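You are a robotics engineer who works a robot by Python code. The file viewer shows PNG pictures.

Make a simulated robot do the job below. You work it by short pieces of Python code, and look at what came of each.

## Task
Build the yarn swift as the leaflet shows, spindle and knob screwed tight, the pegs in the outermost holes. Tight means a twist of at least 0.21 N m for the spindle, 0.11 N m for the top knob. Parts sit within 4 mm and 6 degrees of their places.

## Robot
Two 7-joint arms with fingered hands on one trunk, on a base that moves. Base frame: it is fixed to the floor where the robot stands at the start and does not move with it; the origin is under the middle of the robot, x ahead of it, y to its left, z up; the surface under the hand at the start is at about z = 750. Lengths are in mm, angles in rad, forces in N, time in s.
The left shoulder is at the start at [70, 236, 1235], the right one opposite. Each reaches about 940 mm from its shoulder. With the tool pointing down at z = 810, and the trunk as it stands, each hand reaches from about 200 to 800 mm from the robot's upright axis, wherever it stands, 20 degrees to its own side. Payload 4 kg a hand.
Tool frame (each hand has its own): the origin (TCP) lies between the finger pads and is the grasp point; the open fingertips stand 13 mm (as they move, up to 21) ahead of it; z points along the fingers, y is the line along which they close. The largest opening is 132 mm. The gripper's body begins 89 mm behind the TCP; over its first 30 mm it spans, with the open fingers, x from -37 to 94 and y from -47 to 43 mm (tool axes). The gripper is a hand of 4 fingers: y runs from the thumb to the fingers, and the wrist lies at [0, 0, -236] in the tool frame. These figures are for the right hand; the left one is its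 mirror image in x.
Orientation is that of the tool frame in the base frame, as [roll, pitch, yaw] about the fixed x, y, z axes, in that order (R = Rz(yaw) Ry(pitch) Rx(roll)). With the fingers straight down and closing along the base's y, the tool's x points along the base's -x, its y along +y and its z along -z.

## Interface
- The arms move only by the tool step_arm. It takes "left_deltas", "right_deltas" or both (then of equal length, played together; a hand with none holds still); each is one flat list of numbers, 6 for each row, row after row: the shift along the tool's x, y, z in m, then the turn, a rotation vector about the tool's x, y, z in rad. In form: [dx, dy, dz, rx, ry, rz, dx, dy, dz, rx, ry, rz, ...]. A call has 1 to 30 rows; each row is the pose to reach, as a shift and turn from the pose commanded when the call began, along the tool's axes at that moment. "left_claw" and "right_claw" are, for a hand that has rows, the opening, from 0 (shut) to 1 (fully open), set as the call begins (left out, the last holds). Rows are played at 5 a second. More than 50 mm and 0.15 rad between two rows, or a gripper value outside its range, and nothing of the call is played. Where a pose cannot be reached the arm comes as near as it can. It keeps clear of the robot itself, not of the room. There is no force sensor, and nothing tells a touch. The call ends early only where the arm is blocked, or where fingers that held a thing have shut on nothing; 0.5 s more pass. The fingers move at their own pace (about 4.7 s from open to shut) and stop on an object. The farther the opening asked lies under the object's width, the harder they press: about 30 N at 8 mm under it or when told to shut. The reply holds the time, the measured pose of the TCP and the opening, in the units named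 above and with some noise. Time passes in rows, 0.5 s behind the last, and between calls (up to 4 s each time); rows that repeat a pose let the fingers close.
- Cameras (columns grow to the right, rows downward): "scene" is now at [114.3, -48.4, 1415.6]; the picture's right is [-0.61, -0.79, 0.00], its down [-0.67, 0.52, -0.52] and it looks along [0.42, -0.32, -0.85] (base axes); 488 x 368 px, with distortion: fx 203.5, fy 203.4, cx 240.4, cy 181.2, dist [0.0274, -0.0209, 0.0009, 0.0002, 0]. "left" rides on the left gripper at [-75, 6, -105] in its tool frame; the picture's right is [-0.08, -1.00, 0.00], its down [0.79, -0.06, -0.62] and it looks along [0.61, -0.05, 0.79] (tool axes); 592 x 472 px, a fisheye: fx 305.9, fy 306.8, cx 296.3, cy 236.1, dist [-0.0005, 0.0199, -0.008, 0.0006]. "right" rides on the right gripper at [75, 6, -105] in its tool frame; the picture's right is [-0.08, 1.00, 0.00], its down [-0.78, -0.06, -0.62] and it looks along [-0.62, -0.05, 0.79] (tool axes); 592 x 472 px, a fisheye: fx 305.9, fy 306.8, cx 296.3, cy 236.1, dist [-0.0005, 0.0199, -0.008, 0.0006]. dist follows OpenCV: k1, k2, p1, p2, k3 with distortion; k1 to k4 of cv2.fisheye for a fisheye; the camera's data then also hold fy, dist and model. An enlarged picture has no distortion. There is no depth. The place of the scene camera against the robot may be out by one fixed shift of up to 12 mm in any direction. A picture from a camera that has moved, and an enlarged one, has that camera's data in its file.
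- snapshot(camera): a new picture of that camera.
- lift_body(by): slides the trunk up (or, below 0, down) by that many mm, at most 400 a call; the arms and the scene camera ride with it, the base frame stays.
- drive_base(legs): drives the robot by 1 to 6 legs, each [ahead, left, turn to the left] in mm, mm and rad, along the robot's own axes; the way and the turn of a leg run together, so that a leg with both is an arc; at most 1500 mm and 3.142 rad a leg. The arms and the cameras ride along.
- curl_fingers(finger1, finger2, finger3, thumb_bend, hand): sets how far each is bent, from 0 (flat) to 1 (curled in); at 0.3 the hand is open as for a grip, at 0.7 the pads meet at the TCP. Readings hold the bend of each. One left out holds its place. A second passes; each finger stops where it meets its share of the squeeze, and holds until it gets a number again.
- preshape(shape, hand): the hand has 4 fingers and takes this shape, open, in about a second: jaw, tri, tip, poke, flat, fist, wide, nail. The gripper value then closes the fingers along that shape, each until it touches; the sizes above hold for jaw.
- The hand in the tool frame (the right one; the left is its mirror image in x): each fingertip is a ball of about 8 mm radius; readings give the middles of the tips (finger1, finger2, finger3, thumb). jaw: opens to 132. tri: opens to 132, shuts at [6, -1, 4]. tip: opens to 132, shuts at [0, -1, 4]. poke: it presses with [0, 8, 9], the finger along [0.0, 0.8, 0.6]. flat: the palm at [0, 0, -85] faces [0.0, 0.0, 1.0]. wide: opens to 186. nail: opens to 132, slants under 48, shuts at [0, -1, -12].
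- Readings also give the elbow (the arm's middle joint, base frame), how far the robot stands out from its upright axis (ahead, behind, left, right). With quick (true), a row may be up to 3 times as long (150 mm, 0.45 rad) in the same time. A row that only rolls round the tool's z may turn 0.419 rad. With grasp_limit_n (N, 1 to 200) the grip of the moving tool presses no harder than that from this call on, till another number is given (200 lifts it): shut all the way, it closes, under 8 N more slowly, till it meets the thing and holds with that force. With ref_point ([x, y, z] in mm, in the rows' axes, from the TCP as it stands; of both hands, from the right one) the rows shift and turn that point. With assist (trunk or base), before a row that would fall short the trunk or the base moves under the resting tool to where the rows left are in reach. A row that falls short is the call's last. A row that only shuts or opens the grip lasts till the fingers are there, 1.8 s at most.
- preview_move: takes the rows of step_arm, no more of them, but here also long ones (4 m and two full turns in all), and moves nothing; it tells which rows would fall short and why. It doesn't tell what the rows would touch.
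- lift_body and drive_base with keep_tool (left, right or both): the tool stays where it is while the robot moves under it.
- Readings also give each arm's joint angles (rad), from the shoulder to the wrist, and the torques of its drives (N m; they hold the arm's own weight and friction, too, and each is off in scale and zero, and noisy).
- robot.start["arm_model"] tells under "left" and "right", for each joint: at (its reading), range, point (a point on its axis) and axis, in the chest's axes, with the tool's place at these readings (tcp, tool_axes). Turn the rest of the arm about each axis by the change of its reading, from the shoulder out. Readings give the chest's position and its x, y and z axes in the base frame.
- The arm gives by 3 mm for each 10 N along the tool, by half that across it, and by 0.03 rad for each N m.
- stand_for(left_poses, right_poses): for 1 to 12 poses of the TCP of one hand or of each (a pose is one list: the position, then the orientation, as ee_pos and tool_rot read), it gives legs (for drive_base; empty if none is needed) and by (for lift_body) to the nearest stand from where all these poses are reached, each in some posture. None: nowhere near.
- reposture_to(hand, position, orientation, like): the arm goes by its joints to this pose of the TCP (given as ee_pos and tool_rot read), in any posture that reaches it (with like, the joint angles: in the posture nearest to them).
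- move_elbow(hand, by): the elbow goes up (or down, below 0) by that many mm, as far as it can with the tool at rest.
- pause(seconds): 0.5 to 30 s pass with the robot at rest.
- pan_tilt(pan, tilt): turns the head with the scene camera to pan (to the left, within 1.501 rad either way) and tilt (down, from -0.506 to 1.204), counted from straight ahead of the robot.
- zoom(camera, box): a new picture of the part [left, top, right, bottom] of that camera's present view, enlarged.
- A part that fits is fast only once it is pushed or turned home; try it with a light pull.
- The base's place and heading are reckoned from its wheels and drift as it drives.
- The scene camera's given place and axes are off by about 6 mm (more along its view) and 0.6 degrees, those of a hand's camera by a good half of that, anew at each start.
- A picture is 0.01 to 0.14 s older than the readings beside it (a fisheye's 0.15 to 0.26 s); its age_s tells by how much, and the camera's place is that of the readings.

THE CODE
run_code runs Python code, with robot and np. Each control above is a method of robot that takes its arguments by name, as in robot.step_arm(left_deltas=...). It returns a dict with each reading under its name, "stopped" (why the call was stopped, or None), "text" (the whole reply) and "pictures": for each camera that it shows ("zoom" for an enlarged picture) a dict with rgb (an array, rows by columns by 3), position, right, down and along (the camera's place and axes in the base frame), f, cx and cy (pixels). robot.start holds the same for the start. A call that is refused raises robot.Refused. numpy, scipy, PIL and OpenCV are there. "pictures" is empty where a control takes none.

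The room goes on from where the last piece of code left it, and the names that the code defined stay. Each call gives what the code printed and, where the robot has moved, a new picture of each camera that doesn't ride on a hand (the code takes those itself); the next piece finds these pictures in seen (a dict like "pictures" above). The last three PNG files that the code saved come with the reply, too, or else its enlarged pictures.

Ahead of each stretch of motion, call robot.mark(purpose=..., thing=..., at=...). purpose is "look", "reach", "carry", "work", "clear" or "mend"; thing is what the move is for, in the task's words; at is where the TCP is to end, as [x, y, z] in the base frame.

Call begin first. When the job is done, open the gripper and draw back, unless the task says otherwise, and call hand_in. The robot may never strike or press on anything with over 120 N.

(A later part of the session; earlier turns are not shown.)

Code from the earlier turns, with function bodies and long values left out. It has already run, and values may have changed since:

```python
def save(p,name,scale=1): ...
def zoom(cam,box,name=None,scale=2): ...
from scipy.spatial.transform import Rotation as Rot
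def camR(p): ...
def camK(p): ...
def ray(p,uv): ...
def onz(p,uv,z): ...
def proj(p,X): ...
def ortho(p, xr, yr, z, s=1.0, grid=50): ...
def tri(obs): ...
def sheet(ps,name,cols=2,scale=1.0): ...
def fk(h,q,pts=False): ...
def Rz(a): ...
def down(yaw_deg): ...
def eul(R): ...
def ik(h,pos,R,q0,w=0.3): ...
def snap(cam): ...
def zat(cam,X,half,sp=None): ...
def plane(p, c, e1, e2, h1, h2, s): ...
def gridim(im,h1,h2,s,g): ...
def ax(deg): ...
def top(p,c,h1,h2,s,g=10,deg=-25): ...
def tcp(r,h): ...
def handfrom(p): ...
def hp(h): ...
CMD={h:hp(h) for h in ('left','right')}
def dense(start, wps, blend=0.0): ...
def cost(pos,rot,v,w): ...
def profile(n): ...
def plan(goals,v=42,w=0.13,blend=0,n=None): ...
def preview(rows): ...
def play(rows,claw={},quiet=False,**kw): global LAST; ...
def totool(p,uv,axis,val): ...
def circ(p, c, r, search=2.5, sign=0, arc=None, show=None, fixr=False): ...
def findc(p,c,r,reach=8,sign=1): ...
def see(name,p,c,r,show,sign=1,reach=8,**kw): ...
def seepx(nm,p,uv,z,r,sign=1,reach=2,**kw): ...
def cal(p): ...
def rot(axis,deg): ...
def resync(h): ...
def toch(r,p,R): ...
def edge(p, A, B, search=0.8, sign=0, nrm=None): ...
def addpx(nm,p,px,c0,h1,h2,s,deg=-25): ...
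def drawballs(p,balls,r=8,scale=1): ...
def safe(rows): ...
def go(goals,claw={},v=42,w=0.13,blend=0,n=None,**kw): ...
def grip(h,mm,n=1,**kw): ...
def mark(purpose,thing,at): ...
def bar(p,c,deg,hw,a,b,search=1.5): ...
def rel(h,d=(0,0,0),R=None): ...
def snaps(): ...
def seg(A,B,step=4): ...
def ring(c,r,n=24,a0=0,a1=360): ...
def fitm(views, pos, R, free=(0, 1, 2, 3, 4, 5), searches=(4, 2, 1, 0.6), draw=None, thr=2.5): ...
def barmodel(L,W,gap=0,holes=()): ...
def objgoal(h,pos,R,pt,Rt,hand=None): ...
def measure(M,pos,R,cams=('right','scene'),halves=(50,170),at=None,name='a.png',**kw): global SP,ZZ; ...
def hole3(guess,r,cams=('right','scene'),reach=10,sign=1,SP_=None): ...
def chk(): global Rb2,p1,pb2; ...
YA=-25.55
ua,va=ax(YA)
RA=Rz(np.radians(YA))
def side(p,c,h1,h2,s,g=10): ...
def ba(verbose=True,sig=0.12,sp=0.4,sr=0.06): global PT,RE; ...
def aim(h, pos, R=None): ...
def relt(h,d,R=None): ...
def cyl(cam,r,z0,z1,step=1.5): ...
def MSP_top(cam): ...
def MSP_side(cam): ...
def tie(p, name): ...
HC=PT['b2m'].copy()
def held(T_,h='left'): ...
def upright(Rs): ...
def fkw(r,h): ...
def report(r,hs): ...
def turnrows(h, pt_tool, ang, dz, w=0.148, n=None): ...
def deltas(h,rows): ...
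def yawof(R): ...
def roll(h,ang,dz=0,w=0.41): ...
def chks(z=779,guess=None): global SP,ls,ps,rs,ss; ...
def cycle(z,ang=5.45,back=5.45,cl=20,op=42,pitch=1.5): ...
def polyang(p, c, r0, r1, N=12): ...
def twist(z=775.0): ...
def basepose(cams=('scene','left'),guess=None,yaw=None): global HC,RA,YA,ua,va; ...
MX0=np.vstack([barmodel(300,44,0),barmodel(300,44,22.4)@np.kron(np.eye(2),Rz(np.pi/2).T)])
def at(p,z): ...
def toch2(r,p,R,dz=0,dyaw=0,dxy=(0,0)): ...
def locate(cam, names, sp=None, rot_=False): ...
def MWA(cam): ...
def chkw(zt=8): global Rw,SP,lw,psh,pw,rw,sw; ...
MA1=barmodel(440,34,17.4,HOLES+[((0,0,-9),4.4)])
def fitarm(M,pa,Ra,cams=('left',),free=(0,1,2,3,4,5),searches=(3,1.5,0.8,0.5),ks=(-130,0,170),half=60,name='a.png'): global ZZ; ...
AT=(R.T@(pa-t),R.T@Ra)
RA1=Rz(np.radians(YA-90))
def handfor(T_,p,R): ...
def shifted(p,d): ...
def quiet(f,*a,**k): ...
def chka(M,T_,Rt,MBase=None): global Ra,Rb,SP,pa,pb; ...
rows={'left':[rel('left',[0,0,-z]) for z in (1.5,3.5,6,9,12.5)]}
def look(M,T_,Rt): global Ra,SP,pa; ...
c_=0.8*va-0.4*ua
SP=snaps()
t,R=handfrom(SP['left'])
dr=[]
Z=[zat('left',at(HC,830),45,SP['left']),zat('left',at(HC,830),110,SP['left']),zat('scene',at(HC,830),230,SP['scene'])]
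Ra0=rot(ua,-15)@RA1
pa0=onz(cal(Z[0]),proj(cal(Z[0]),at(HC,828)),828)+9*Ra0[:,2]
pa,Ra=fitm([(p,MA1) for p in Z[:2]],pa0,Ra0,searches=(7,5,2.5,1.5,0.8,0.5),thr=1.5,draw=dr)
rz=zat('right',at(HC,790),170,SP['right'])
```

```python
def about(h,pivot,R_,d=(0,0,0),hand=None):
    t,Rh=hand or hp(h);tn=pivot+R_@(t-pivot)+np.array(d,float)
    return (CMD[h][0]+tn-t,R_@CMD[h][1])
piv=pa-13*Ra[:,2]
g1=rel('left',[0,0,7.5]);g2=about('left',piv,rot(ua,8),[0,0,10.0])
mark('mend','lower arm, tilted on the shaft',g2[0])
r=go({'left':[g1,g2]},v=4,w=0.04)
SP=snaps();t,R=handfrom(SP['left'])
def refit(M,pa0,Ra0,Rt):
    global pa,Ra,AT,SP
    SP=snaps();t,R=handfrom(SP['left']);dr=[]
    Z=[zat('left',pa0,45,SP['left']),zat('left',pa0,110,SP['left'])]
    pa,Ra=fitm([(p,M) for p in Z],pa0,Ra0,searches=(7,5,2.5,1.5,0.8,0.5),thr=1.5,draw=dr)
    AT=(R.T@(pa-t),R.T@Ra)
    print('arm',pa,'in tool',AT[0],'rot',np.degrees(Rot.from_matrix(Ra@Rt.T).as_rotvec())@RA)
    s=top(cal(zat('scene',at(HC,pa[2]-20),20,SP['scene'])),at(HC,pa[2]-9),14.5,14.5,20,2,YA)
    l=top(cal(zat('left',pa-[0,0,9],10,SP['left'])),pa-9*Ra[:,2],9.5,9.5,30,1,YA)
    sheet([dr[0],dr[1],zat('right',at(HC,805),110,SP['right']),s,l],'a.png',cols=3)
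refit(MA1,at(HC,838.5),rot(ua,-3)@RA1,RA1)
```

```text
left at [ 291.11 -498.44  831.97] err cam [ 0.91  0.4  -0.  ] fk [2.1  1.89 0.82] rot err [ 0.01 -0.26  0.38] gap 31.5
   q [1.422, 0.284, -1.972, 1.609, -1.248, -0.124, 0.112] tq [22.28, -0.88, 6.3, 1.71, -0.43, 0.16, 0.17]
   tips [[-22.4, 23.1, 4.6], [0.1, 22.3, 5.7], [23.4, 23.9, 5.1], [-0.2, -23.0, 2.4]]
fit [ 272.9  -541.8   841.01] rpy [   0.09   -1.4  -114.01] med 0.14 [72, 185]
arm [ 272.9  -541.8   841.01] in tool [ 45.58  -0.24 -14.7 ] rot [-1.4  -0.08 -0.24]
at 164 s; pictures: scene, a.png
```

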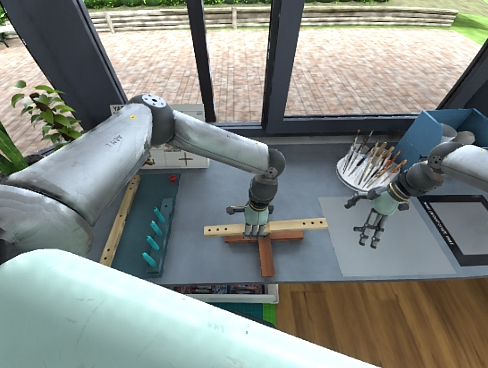

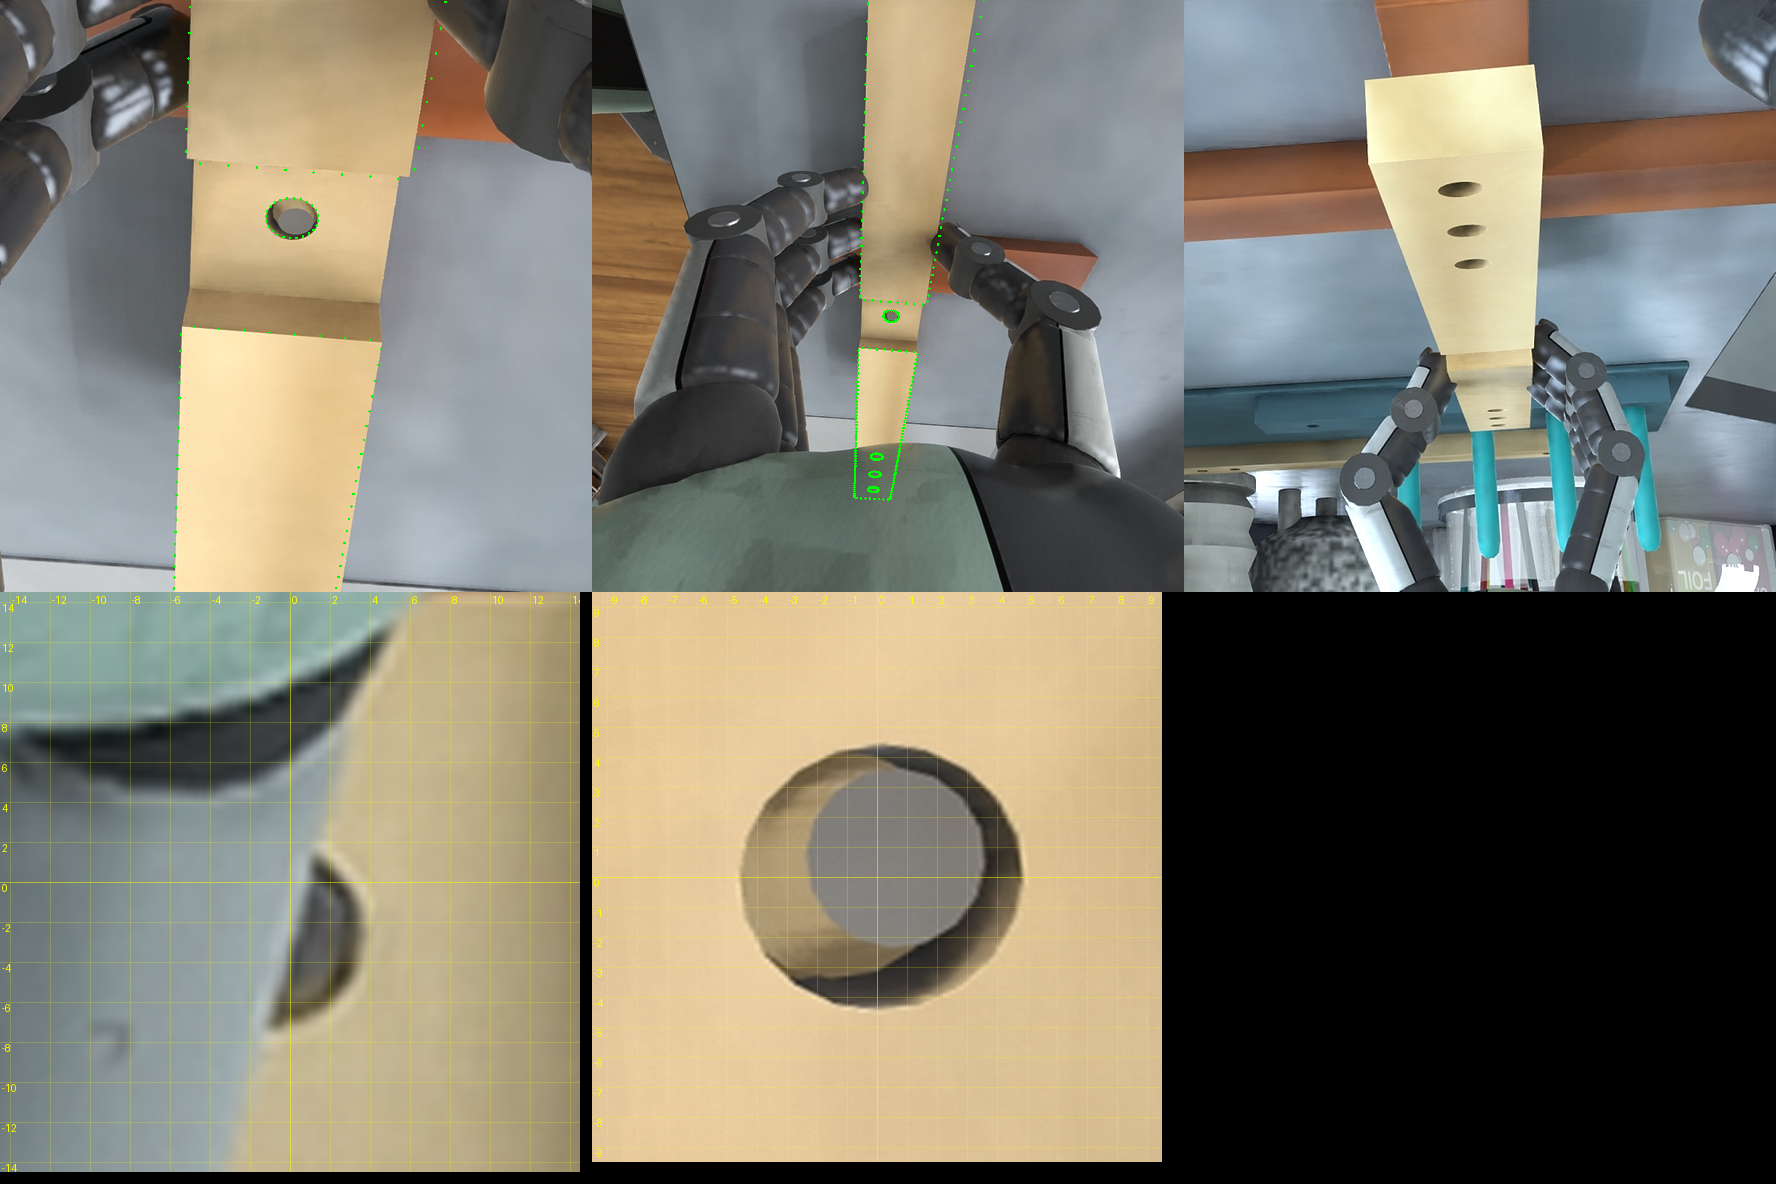

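```python
def fit3(M,pa0,Ra0,Rt,name='b.png'):
    global pa,Ra,AT
    dr=[];t,R=handfrom(SP['left'])
    Zl=[zat('left',pa0,45,SP['left']),zat('left',pa0-60*Ra0[:,0],110,SP['left'])];Zr=[zat('right',pa0,110,SP['right']),zat('scene',pa0,240,SP['scene'])]
    p2,R2=fitm([(p,M) for p in Zr],pa0,Ra0,searches=(7,5,2.5,1.5,0.8,0.5),thr=1.5,draw=dr)
    print('right+scene',p2,np.degrees(Rot.from_matrix(R2@Rt.T).as_rotvec())@RA)
    pa,Ra=fitm([(p,M) for p in Zl],p2,R2,searches=(3,2,1.5,0.8,0.5),thr=1.5,draw=dr)
    AT=(R.T@(pa-t),R.T@Ra)
    print('left',pa,np.degrees(Rot.from_matrix(Ra@Rt.T).as_rotvec())@RA,'in tool',AT[0])
    sheet(dr,name)
fit3(MA1,at(HC-2*ua+1*va,837.5),rot(ua,-4)@RA1,RA1)
```

```text
fit [ 273.11 -544.59  837.49] rpy [   1.32   -4.37 -113.78] med 0.15 [366, 375]
right+scene [ 273.11 -544.59  837.49] [-4.37 -1.32  0.04]
fit [ 272.15 -542.87  839.25] rpy [   1.24   -3.98 -113.69] med 0.11 [89, 246]
left [ 272.15 -542.87  839.25] [-3.98 -1.24  0.12] in tool [ 47.06  -0.02 -13.09]
at 164 s; pictures: b.png
```

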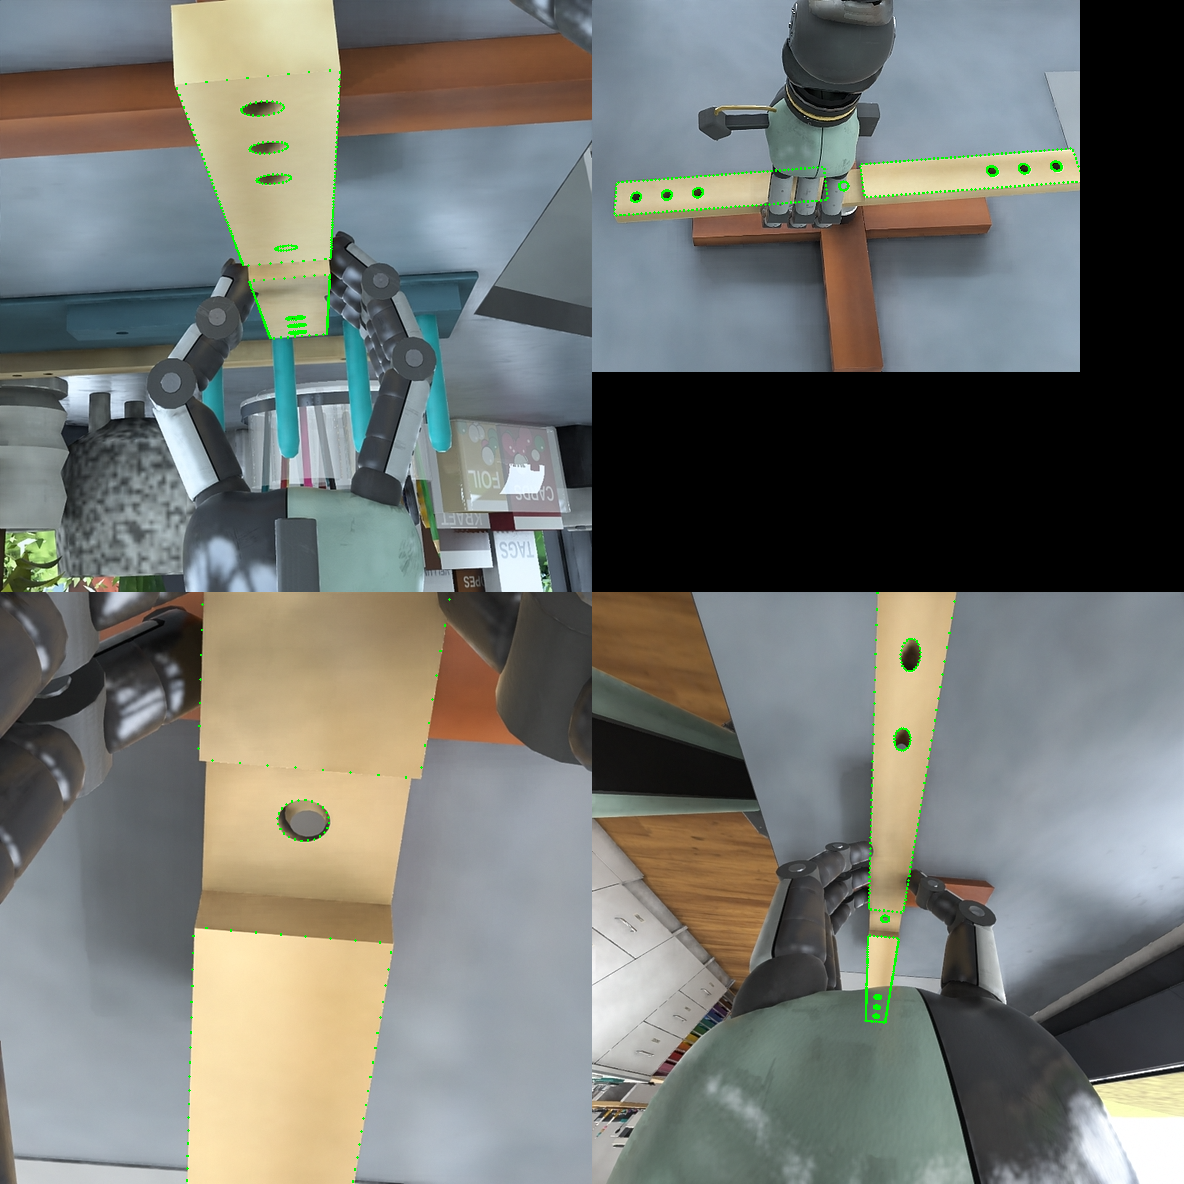

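```python
piv=pa-15*Ra[:,2]
g2=about('left',piv,rot(ua,3.3)@rot(va,0.8),1.0*ua+[0,0,1.8])
r=go({'left':[g2]},v=4,w=0.03)
```

```text
left at [ 291.36 -499.11  835.78] err cam [ 0.36  0.67 -0.84] fk [ 2.04  2.12 -0.18] rot err [0.05 0.14 0.24] gap 31.5
   q [1.466, 0.22, -2.032, 1.559, -1.251, -0.033, 0.126] tq [23.25, 0.01, 5.66, 1.53, -0.47, 0.07, 0.09]
   tips [[-22.4, 23.1, 4.6], [0.1, 22.3, 5.7], [23.4, 23.9, 5.1], [-0.3, -21.5, 2.3]]
at 165 s; pictures: scene
```

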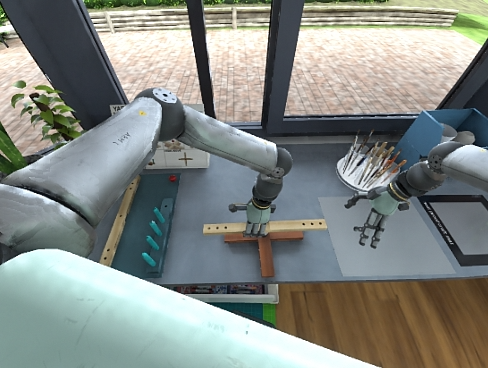

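```python
def inhole(M,Rt,zf=-9,guess=None):
    global SP
    SP=snaps();pa0,Ra0=held(AT);quiet(fit3,M,pa0,Ra0,Rt)
    print('arm',pa,np.degrees(Rot.from_matrix(Ra@Rt.T).as_rotvec())@RA,'in tool',AT[0])
    c_=pa+zf*Ra[:,2];q=cal(zat('left',c_,10,SP['left']))
    l=top(q,c_,9.5,9.5,30,1,YA)
    s=top(cal(zat('scene',at(HC,pa[2]-20),20,SP['scene'])),at(HC,pa[2]+zf),14.5,14.5,20,2,YA)
    sheet([l,s,zat('right',at(HC,805),110,SP['right'])],'a.png',cols=3)
inhole(MA1,RA1)
```

```text
arm [ 272.26 -543.9   840.19] [-0.6  -0.    0.01] in tool [ 47.16  -0.01 -12.94]
at 165 s; pictures: b.png, a.png
```

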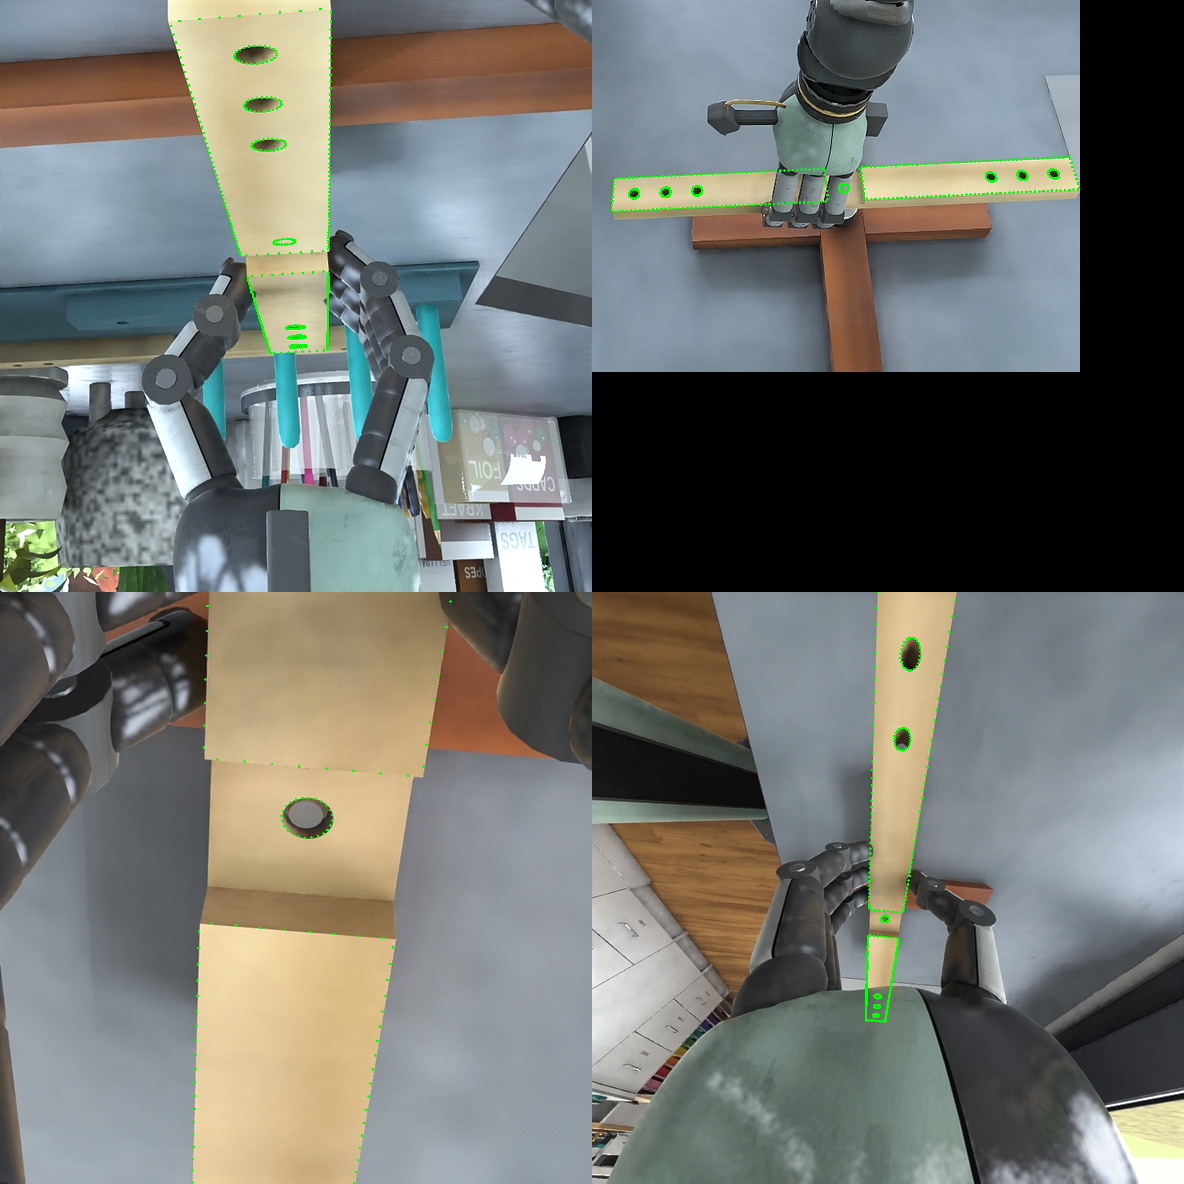

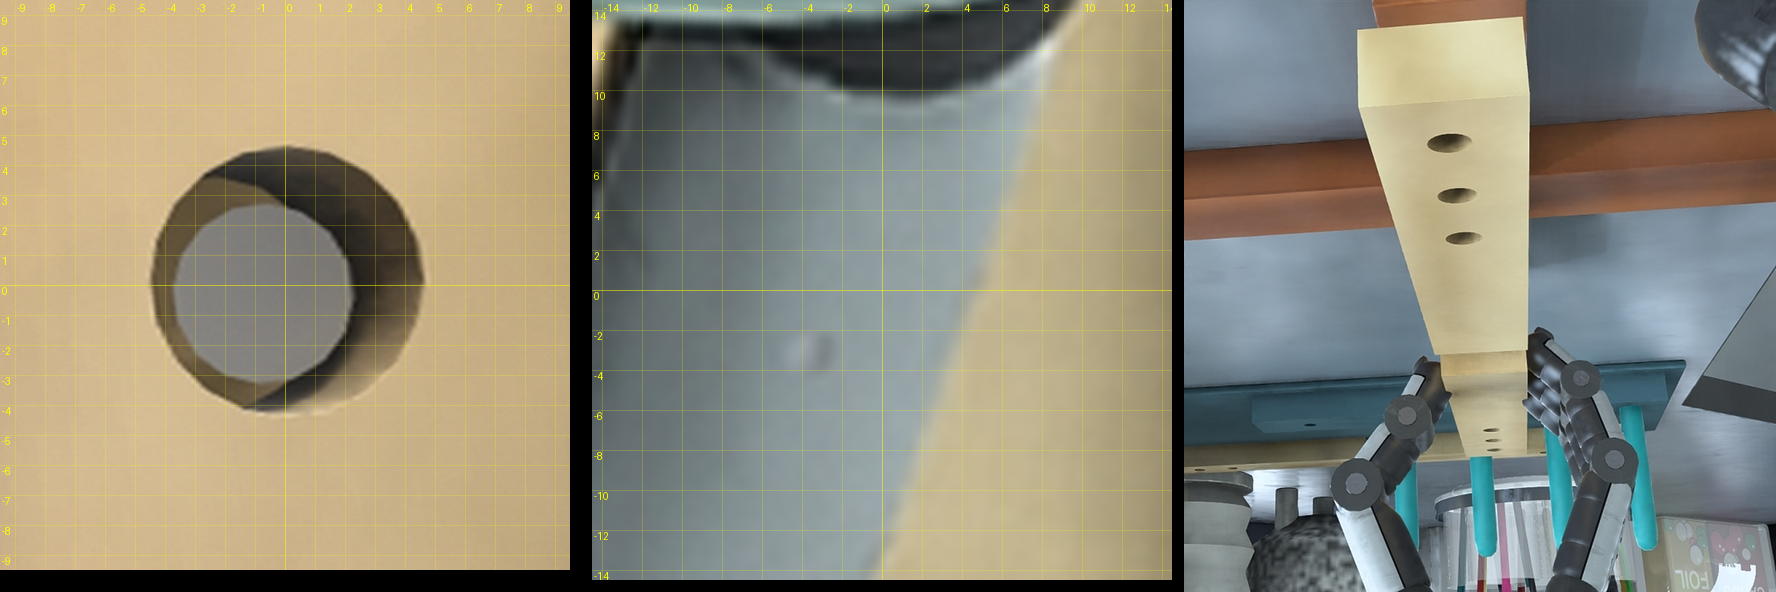

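```python
mark('work','lower arm down the shaft',CMD['left'][0]-[0,0,21])
c_=-0.4*ua;R_=rot(ua,0.7)
rows={'left':[about('left',pa,R_,c_+[0,0,-z]) for z in (1,2.6,4.2)]}
r=play(safe(rows))
inhole(MA1,RA1)
```

```text
left at [ 293.5  -499.19  833.5 ] err cam [2.85 0.38 0.49] fk [2.51 0.56 1.39] rot err [-0.14 -0.08  0.28] gap 31.5
   q [1.461, 0.204, -2.035, 1.538, -1.258, -0.03, 0.124] tq [20.84, -0.63, 5.95, 1.16, 0.08, -0.1, 0.12]
   tips [[-22.4, 23.1, 4.6], [0.1, 22.3, 5.7], [23.4, 23.9, 5.1], [-0.3, -21.5, 2.3]]
arm [ 274.67 -543.65  838.66] [-1.29  0.    0.09] in tool [ 46.47  -0.06 -14.1 ]
at 166 s; pictures: scene, b.png, a.png
```

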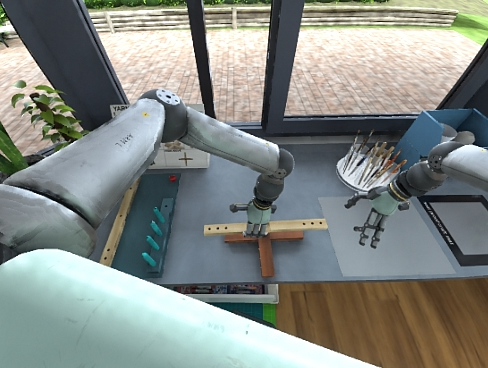

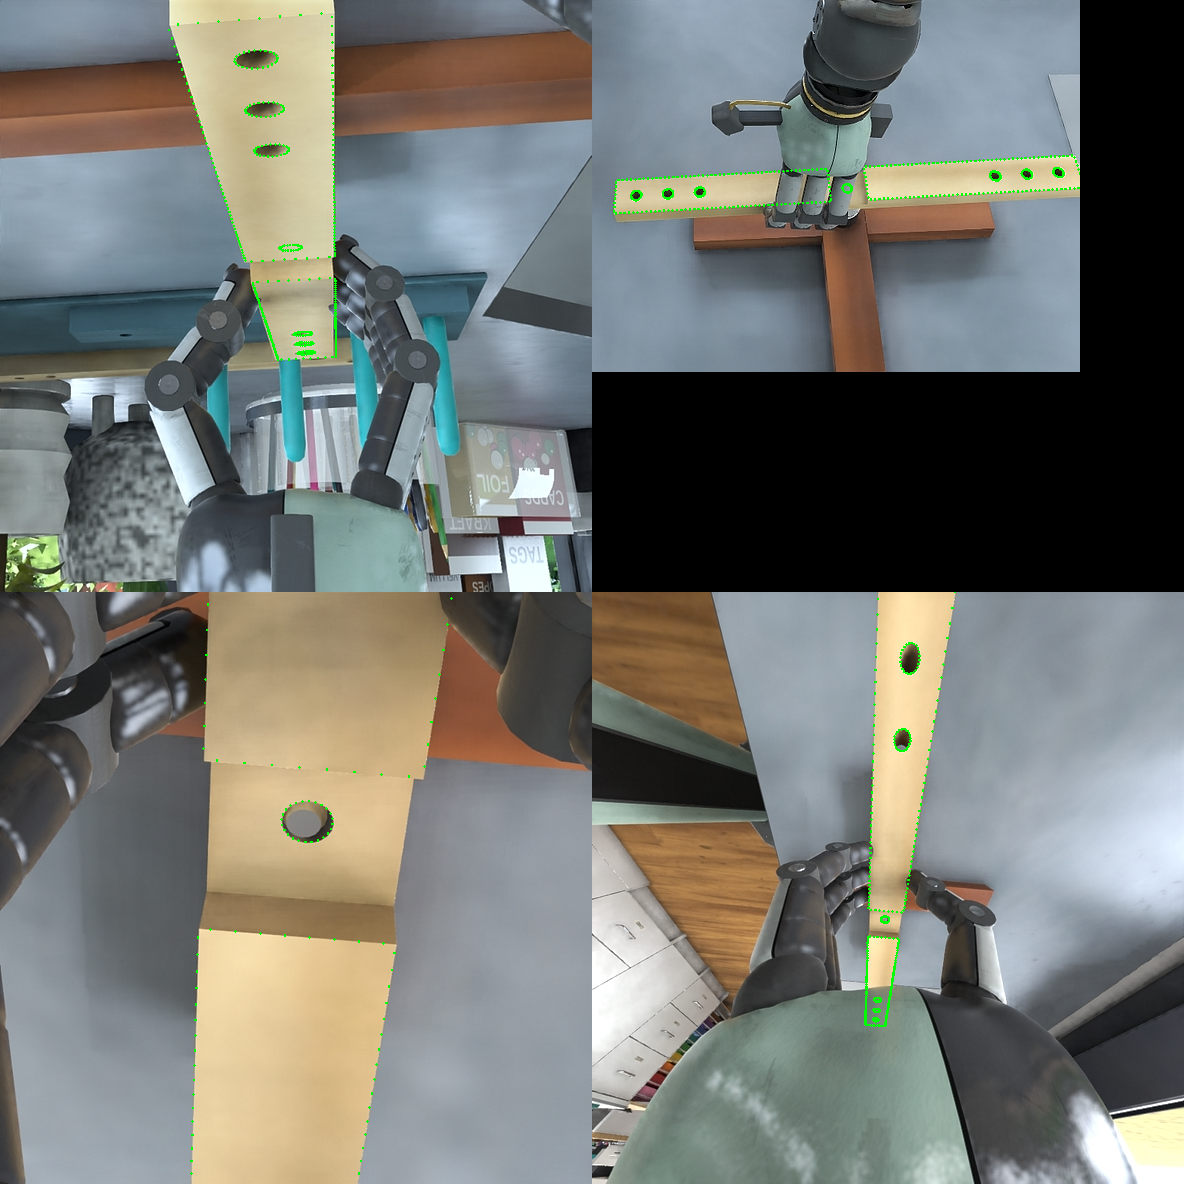

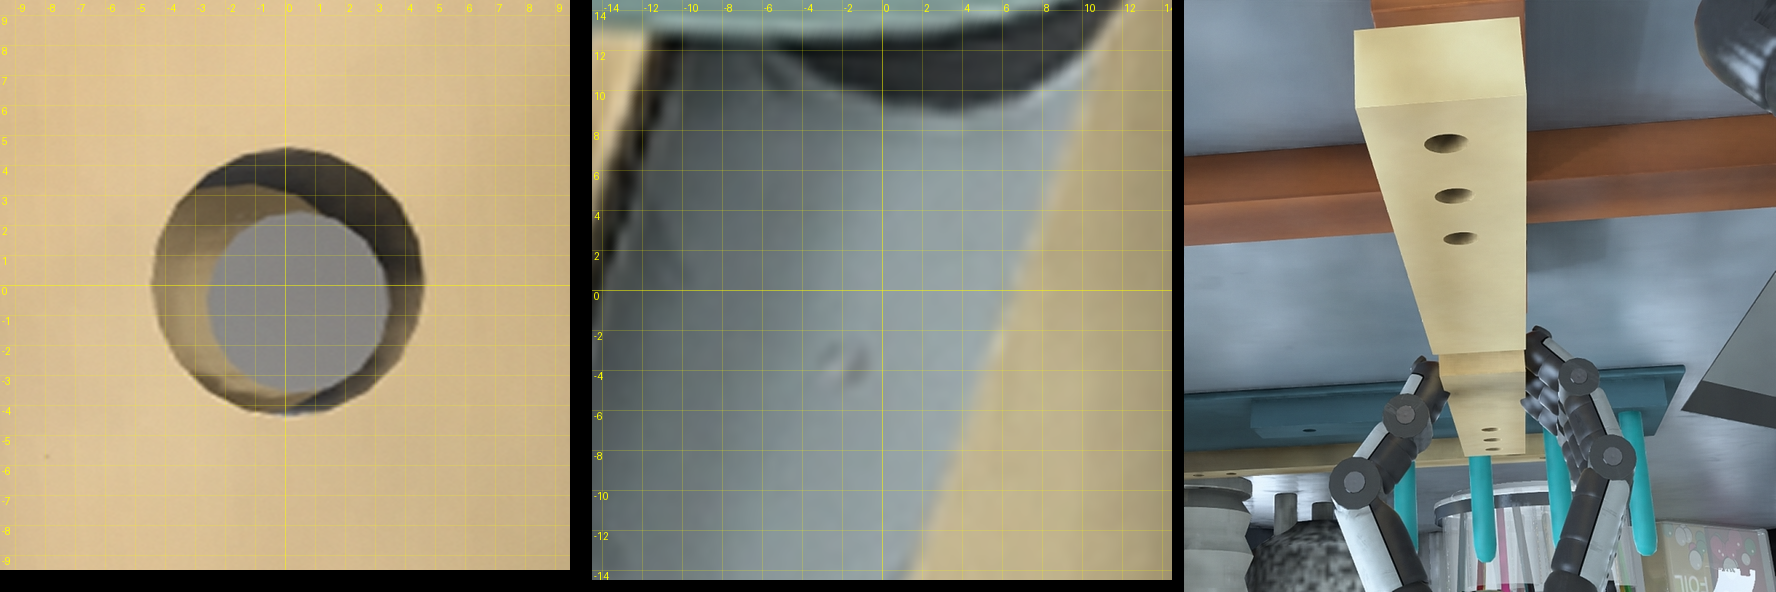

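```python
rows={'left':[rel('left',-s*ua) for s in (0.45,0.9,1.3)]}
r=play(safe(rows))
inhole(MA1,RA1)
```

```text
left at [ 292.95 -501.21  831.96] err cam [ 3.49 -2.17 -1.05] fk [3.38 0.75 0.28] rot err [-0.19 -0.03  0.33] gap 31.0
   q [1.459, 0.208, -2.035, 1.543, -1.255, -0.035, 0.126] tq [20.44, 0.38, 5.87, 1.31, -0.18, 0.14, 0.2]
   tips [[-22.8, 22.9, 5.7], [0.1, 22.3, 5.7], [23.3, 22.3, 4.5], [0.4, -22.6, 2.3]]
arm [ 274.02 -545.95  837.8 ] [-2.14 -0.61  0.23] in tool [ 46.65  -0.02 -14.77]
at 167 s; pictures: scene, b.png, a.png
```

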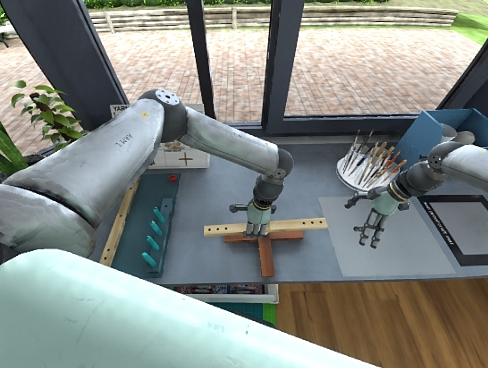

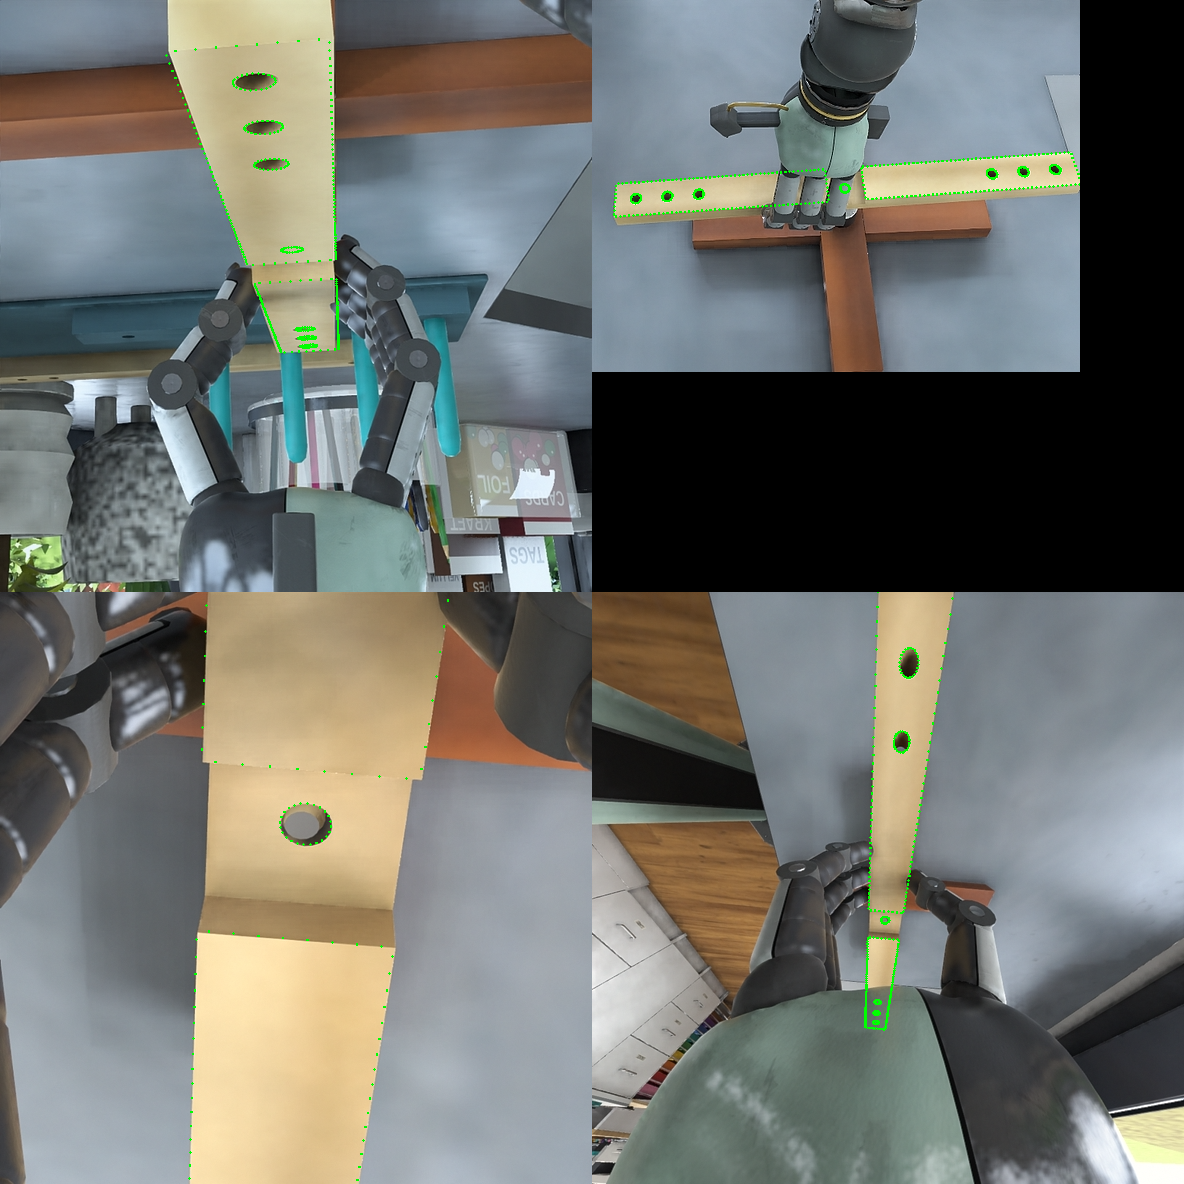

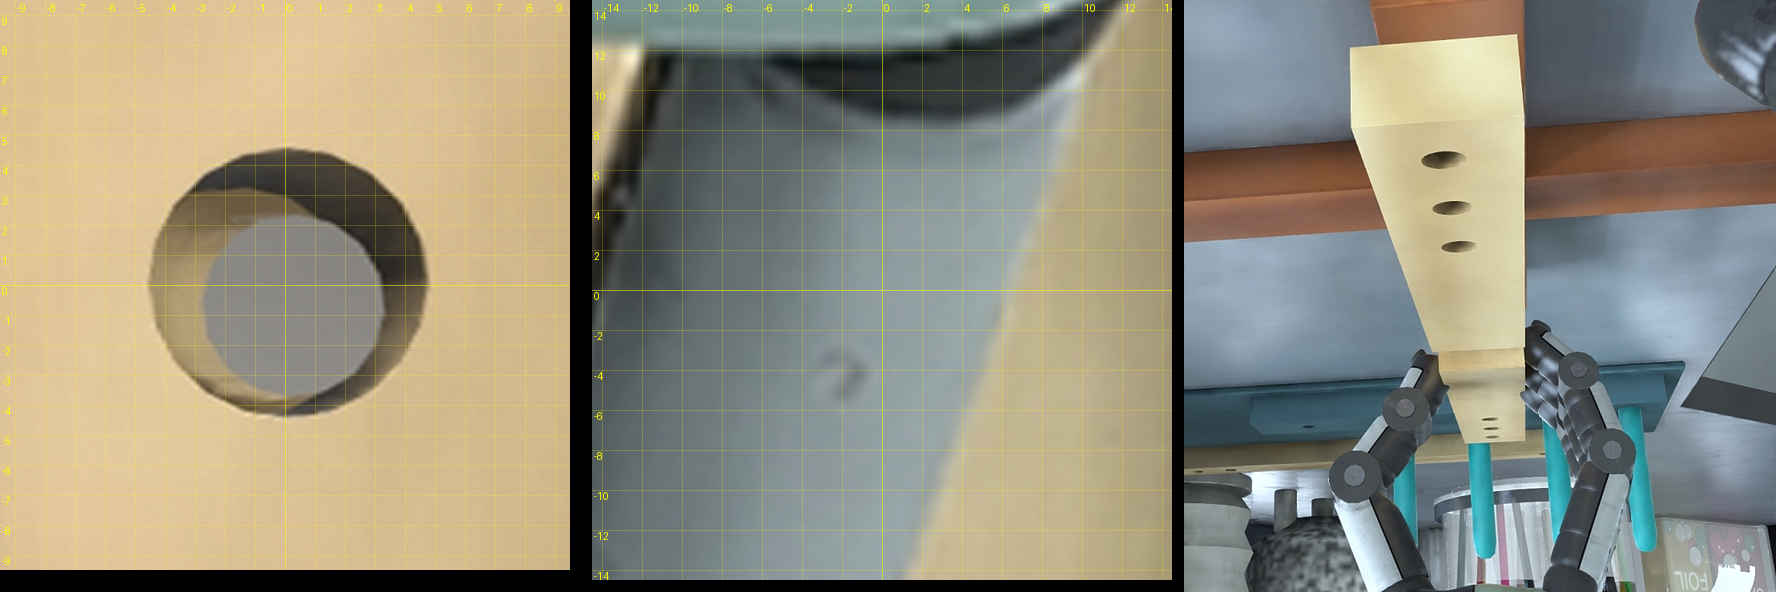

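```python
rows={'left':[rel('left',-s*ua+[0,0,0.5*s]) for s in (0.5,1.0,1.4)]}
r=play(safe(rows))
inhole(MA1,RA1)
```

```text
left at [ 290.22 -499.82  831.57] err cam [ 2.04 -1.35 -2.14] fk [ 2.59  1.   -1.51] rot err [-0.08 -0.03  0.41] gap 31.0
   q [1.457, 0.202, -2.037, 1.543, -1.258, -0.035, 0.133] tq [21.9, -1.61, 6.26, 1.66, -0.31, 0.27, 0.1]
   tips [[-23.0, 22.8, 4.1], [0.1, 22.3, 5.7], [23.3, 22.3, 4.5], [0.4, -22.6, 2.3]]
arm [ 271.82 -544.9   835.5 ] [-0.31  0.36  0.54] in tool [ 47.07  -0.64 -13.01]
at 167 s; pictures: scene, b.png, a.png
```

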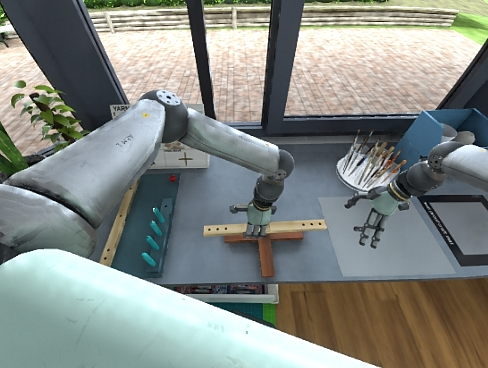

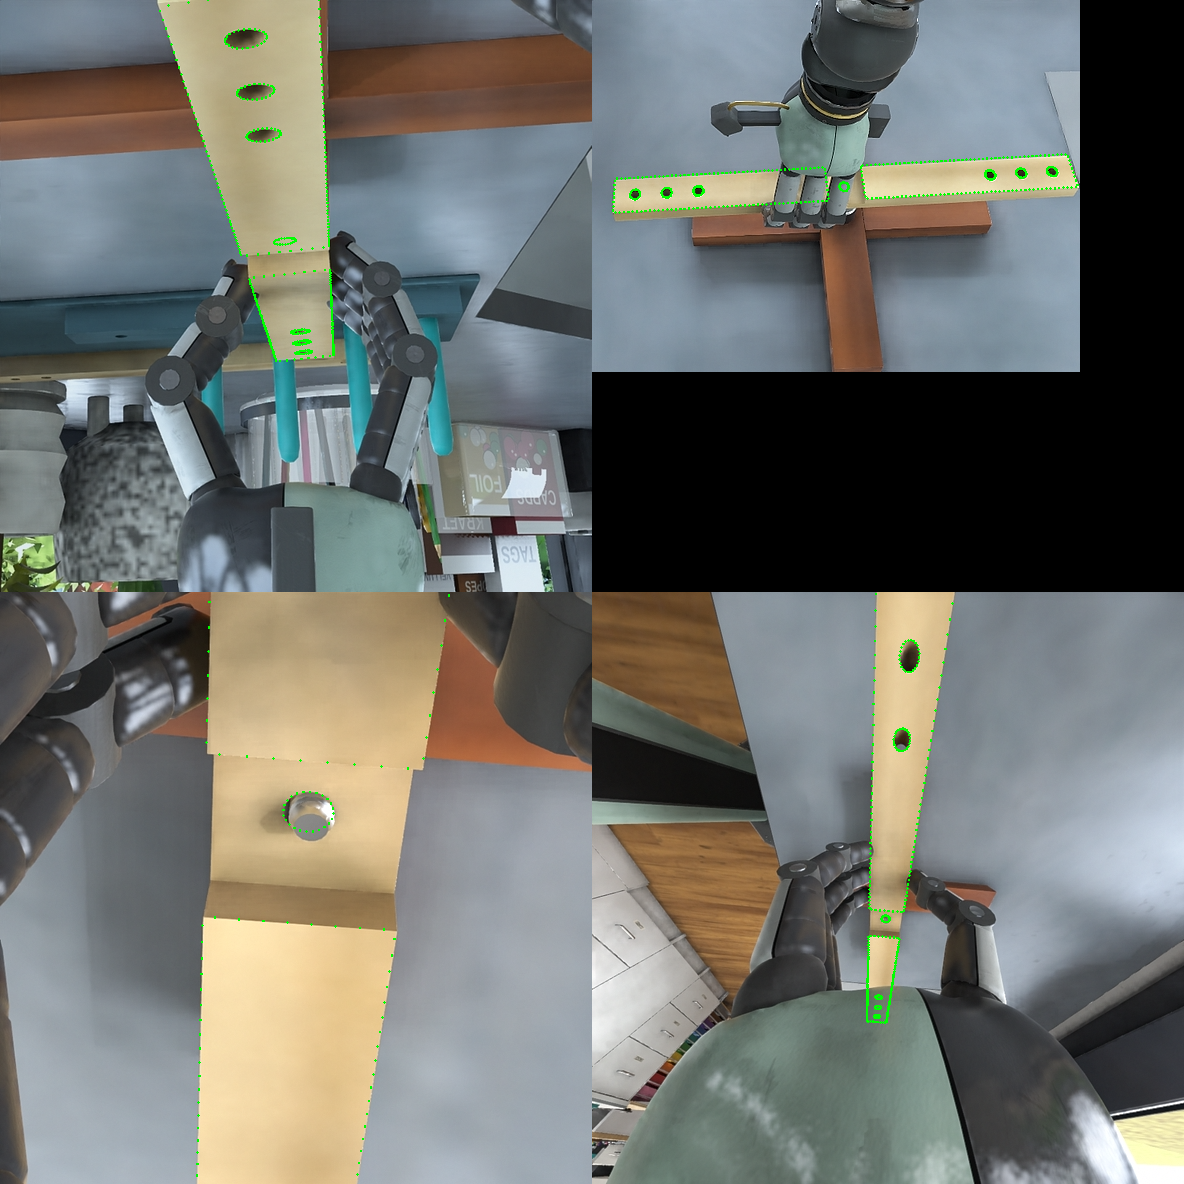

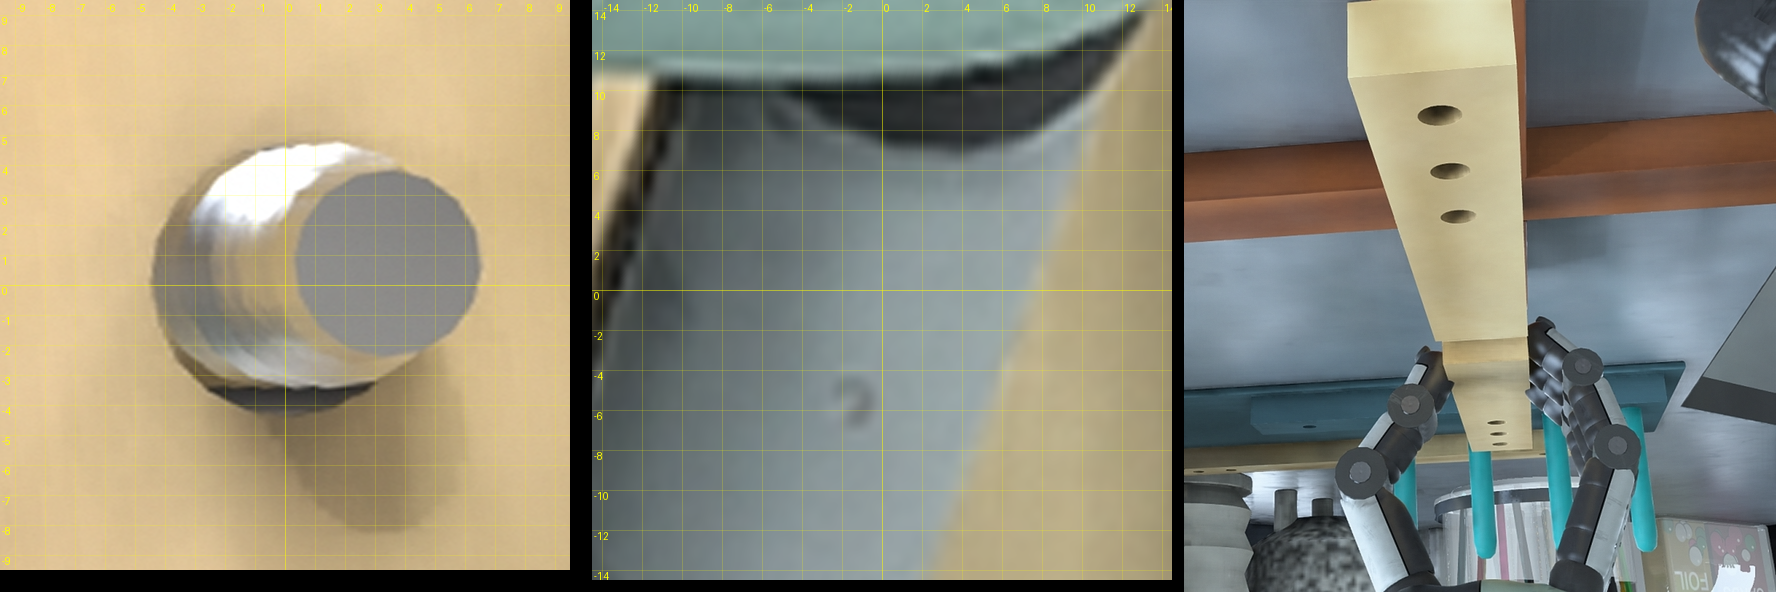

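```python
r=go({'left':[rel('left',0.3*ua+[0,0,-7])]},v=3.2)
inhole(MA1,RA1)
if abs(AT[0][2]+13)<1.3:
    r=go({'left':[rel('left',[0,0,-9.3])]},v=4.3)
    inhole(MA1,RA1)
```

```text
left at [ 290.89 -499.79  826.34] err cam [ 2.43 -1.19 -0.36] fk [ 2.05  1.02 -0.01] rot err [ 0.07 -0.    0.33] gap 31.0
   q [1.447, 0.197, -2.042, 1.529, -1.251, -0.038, 0.124] tq [22.41, 0.14, 6.43, 0.75, -0.22, 0.05, 0.04]
   tips [[-23.0, 22.8, 4.1], [0.1, 22.3, 5.7], [23.3, 22.3, 4.5], [0.4, -22.6, 2.3]]
arm [ 272.78 -544.66  830.54] [-0.65  0.65  0.58] in tool [ 46.7   -0.86 -13.32]
left at [ 290.76 -499.06  815.68] err cam [ 2.3  -0.46 -1.73] fk [ 2.12  0.3  -0.74] rot err [ 0.13 -0.04  0.32] gap 31.0
   q [1.429, 0.188, -2.051, 1.503, -1.237, -0.045, 0.11] tq [22.69, -0.71, 5.65, 1.07, -0.28, 0.03, 0.14]
   tips [[-23.0, 22.8, 4.1], [0.1, 22.3, 5.7], [23.3, 22.3, 4.5], [0.4, -22.6, 2.3]]
arm [ 272.27 -544.1   819.25] [-0.    0.52  0.36] in tool [ 47.1   -0.61 -12.83]
at 169 s; pictures: scene, b.png, a.png
```

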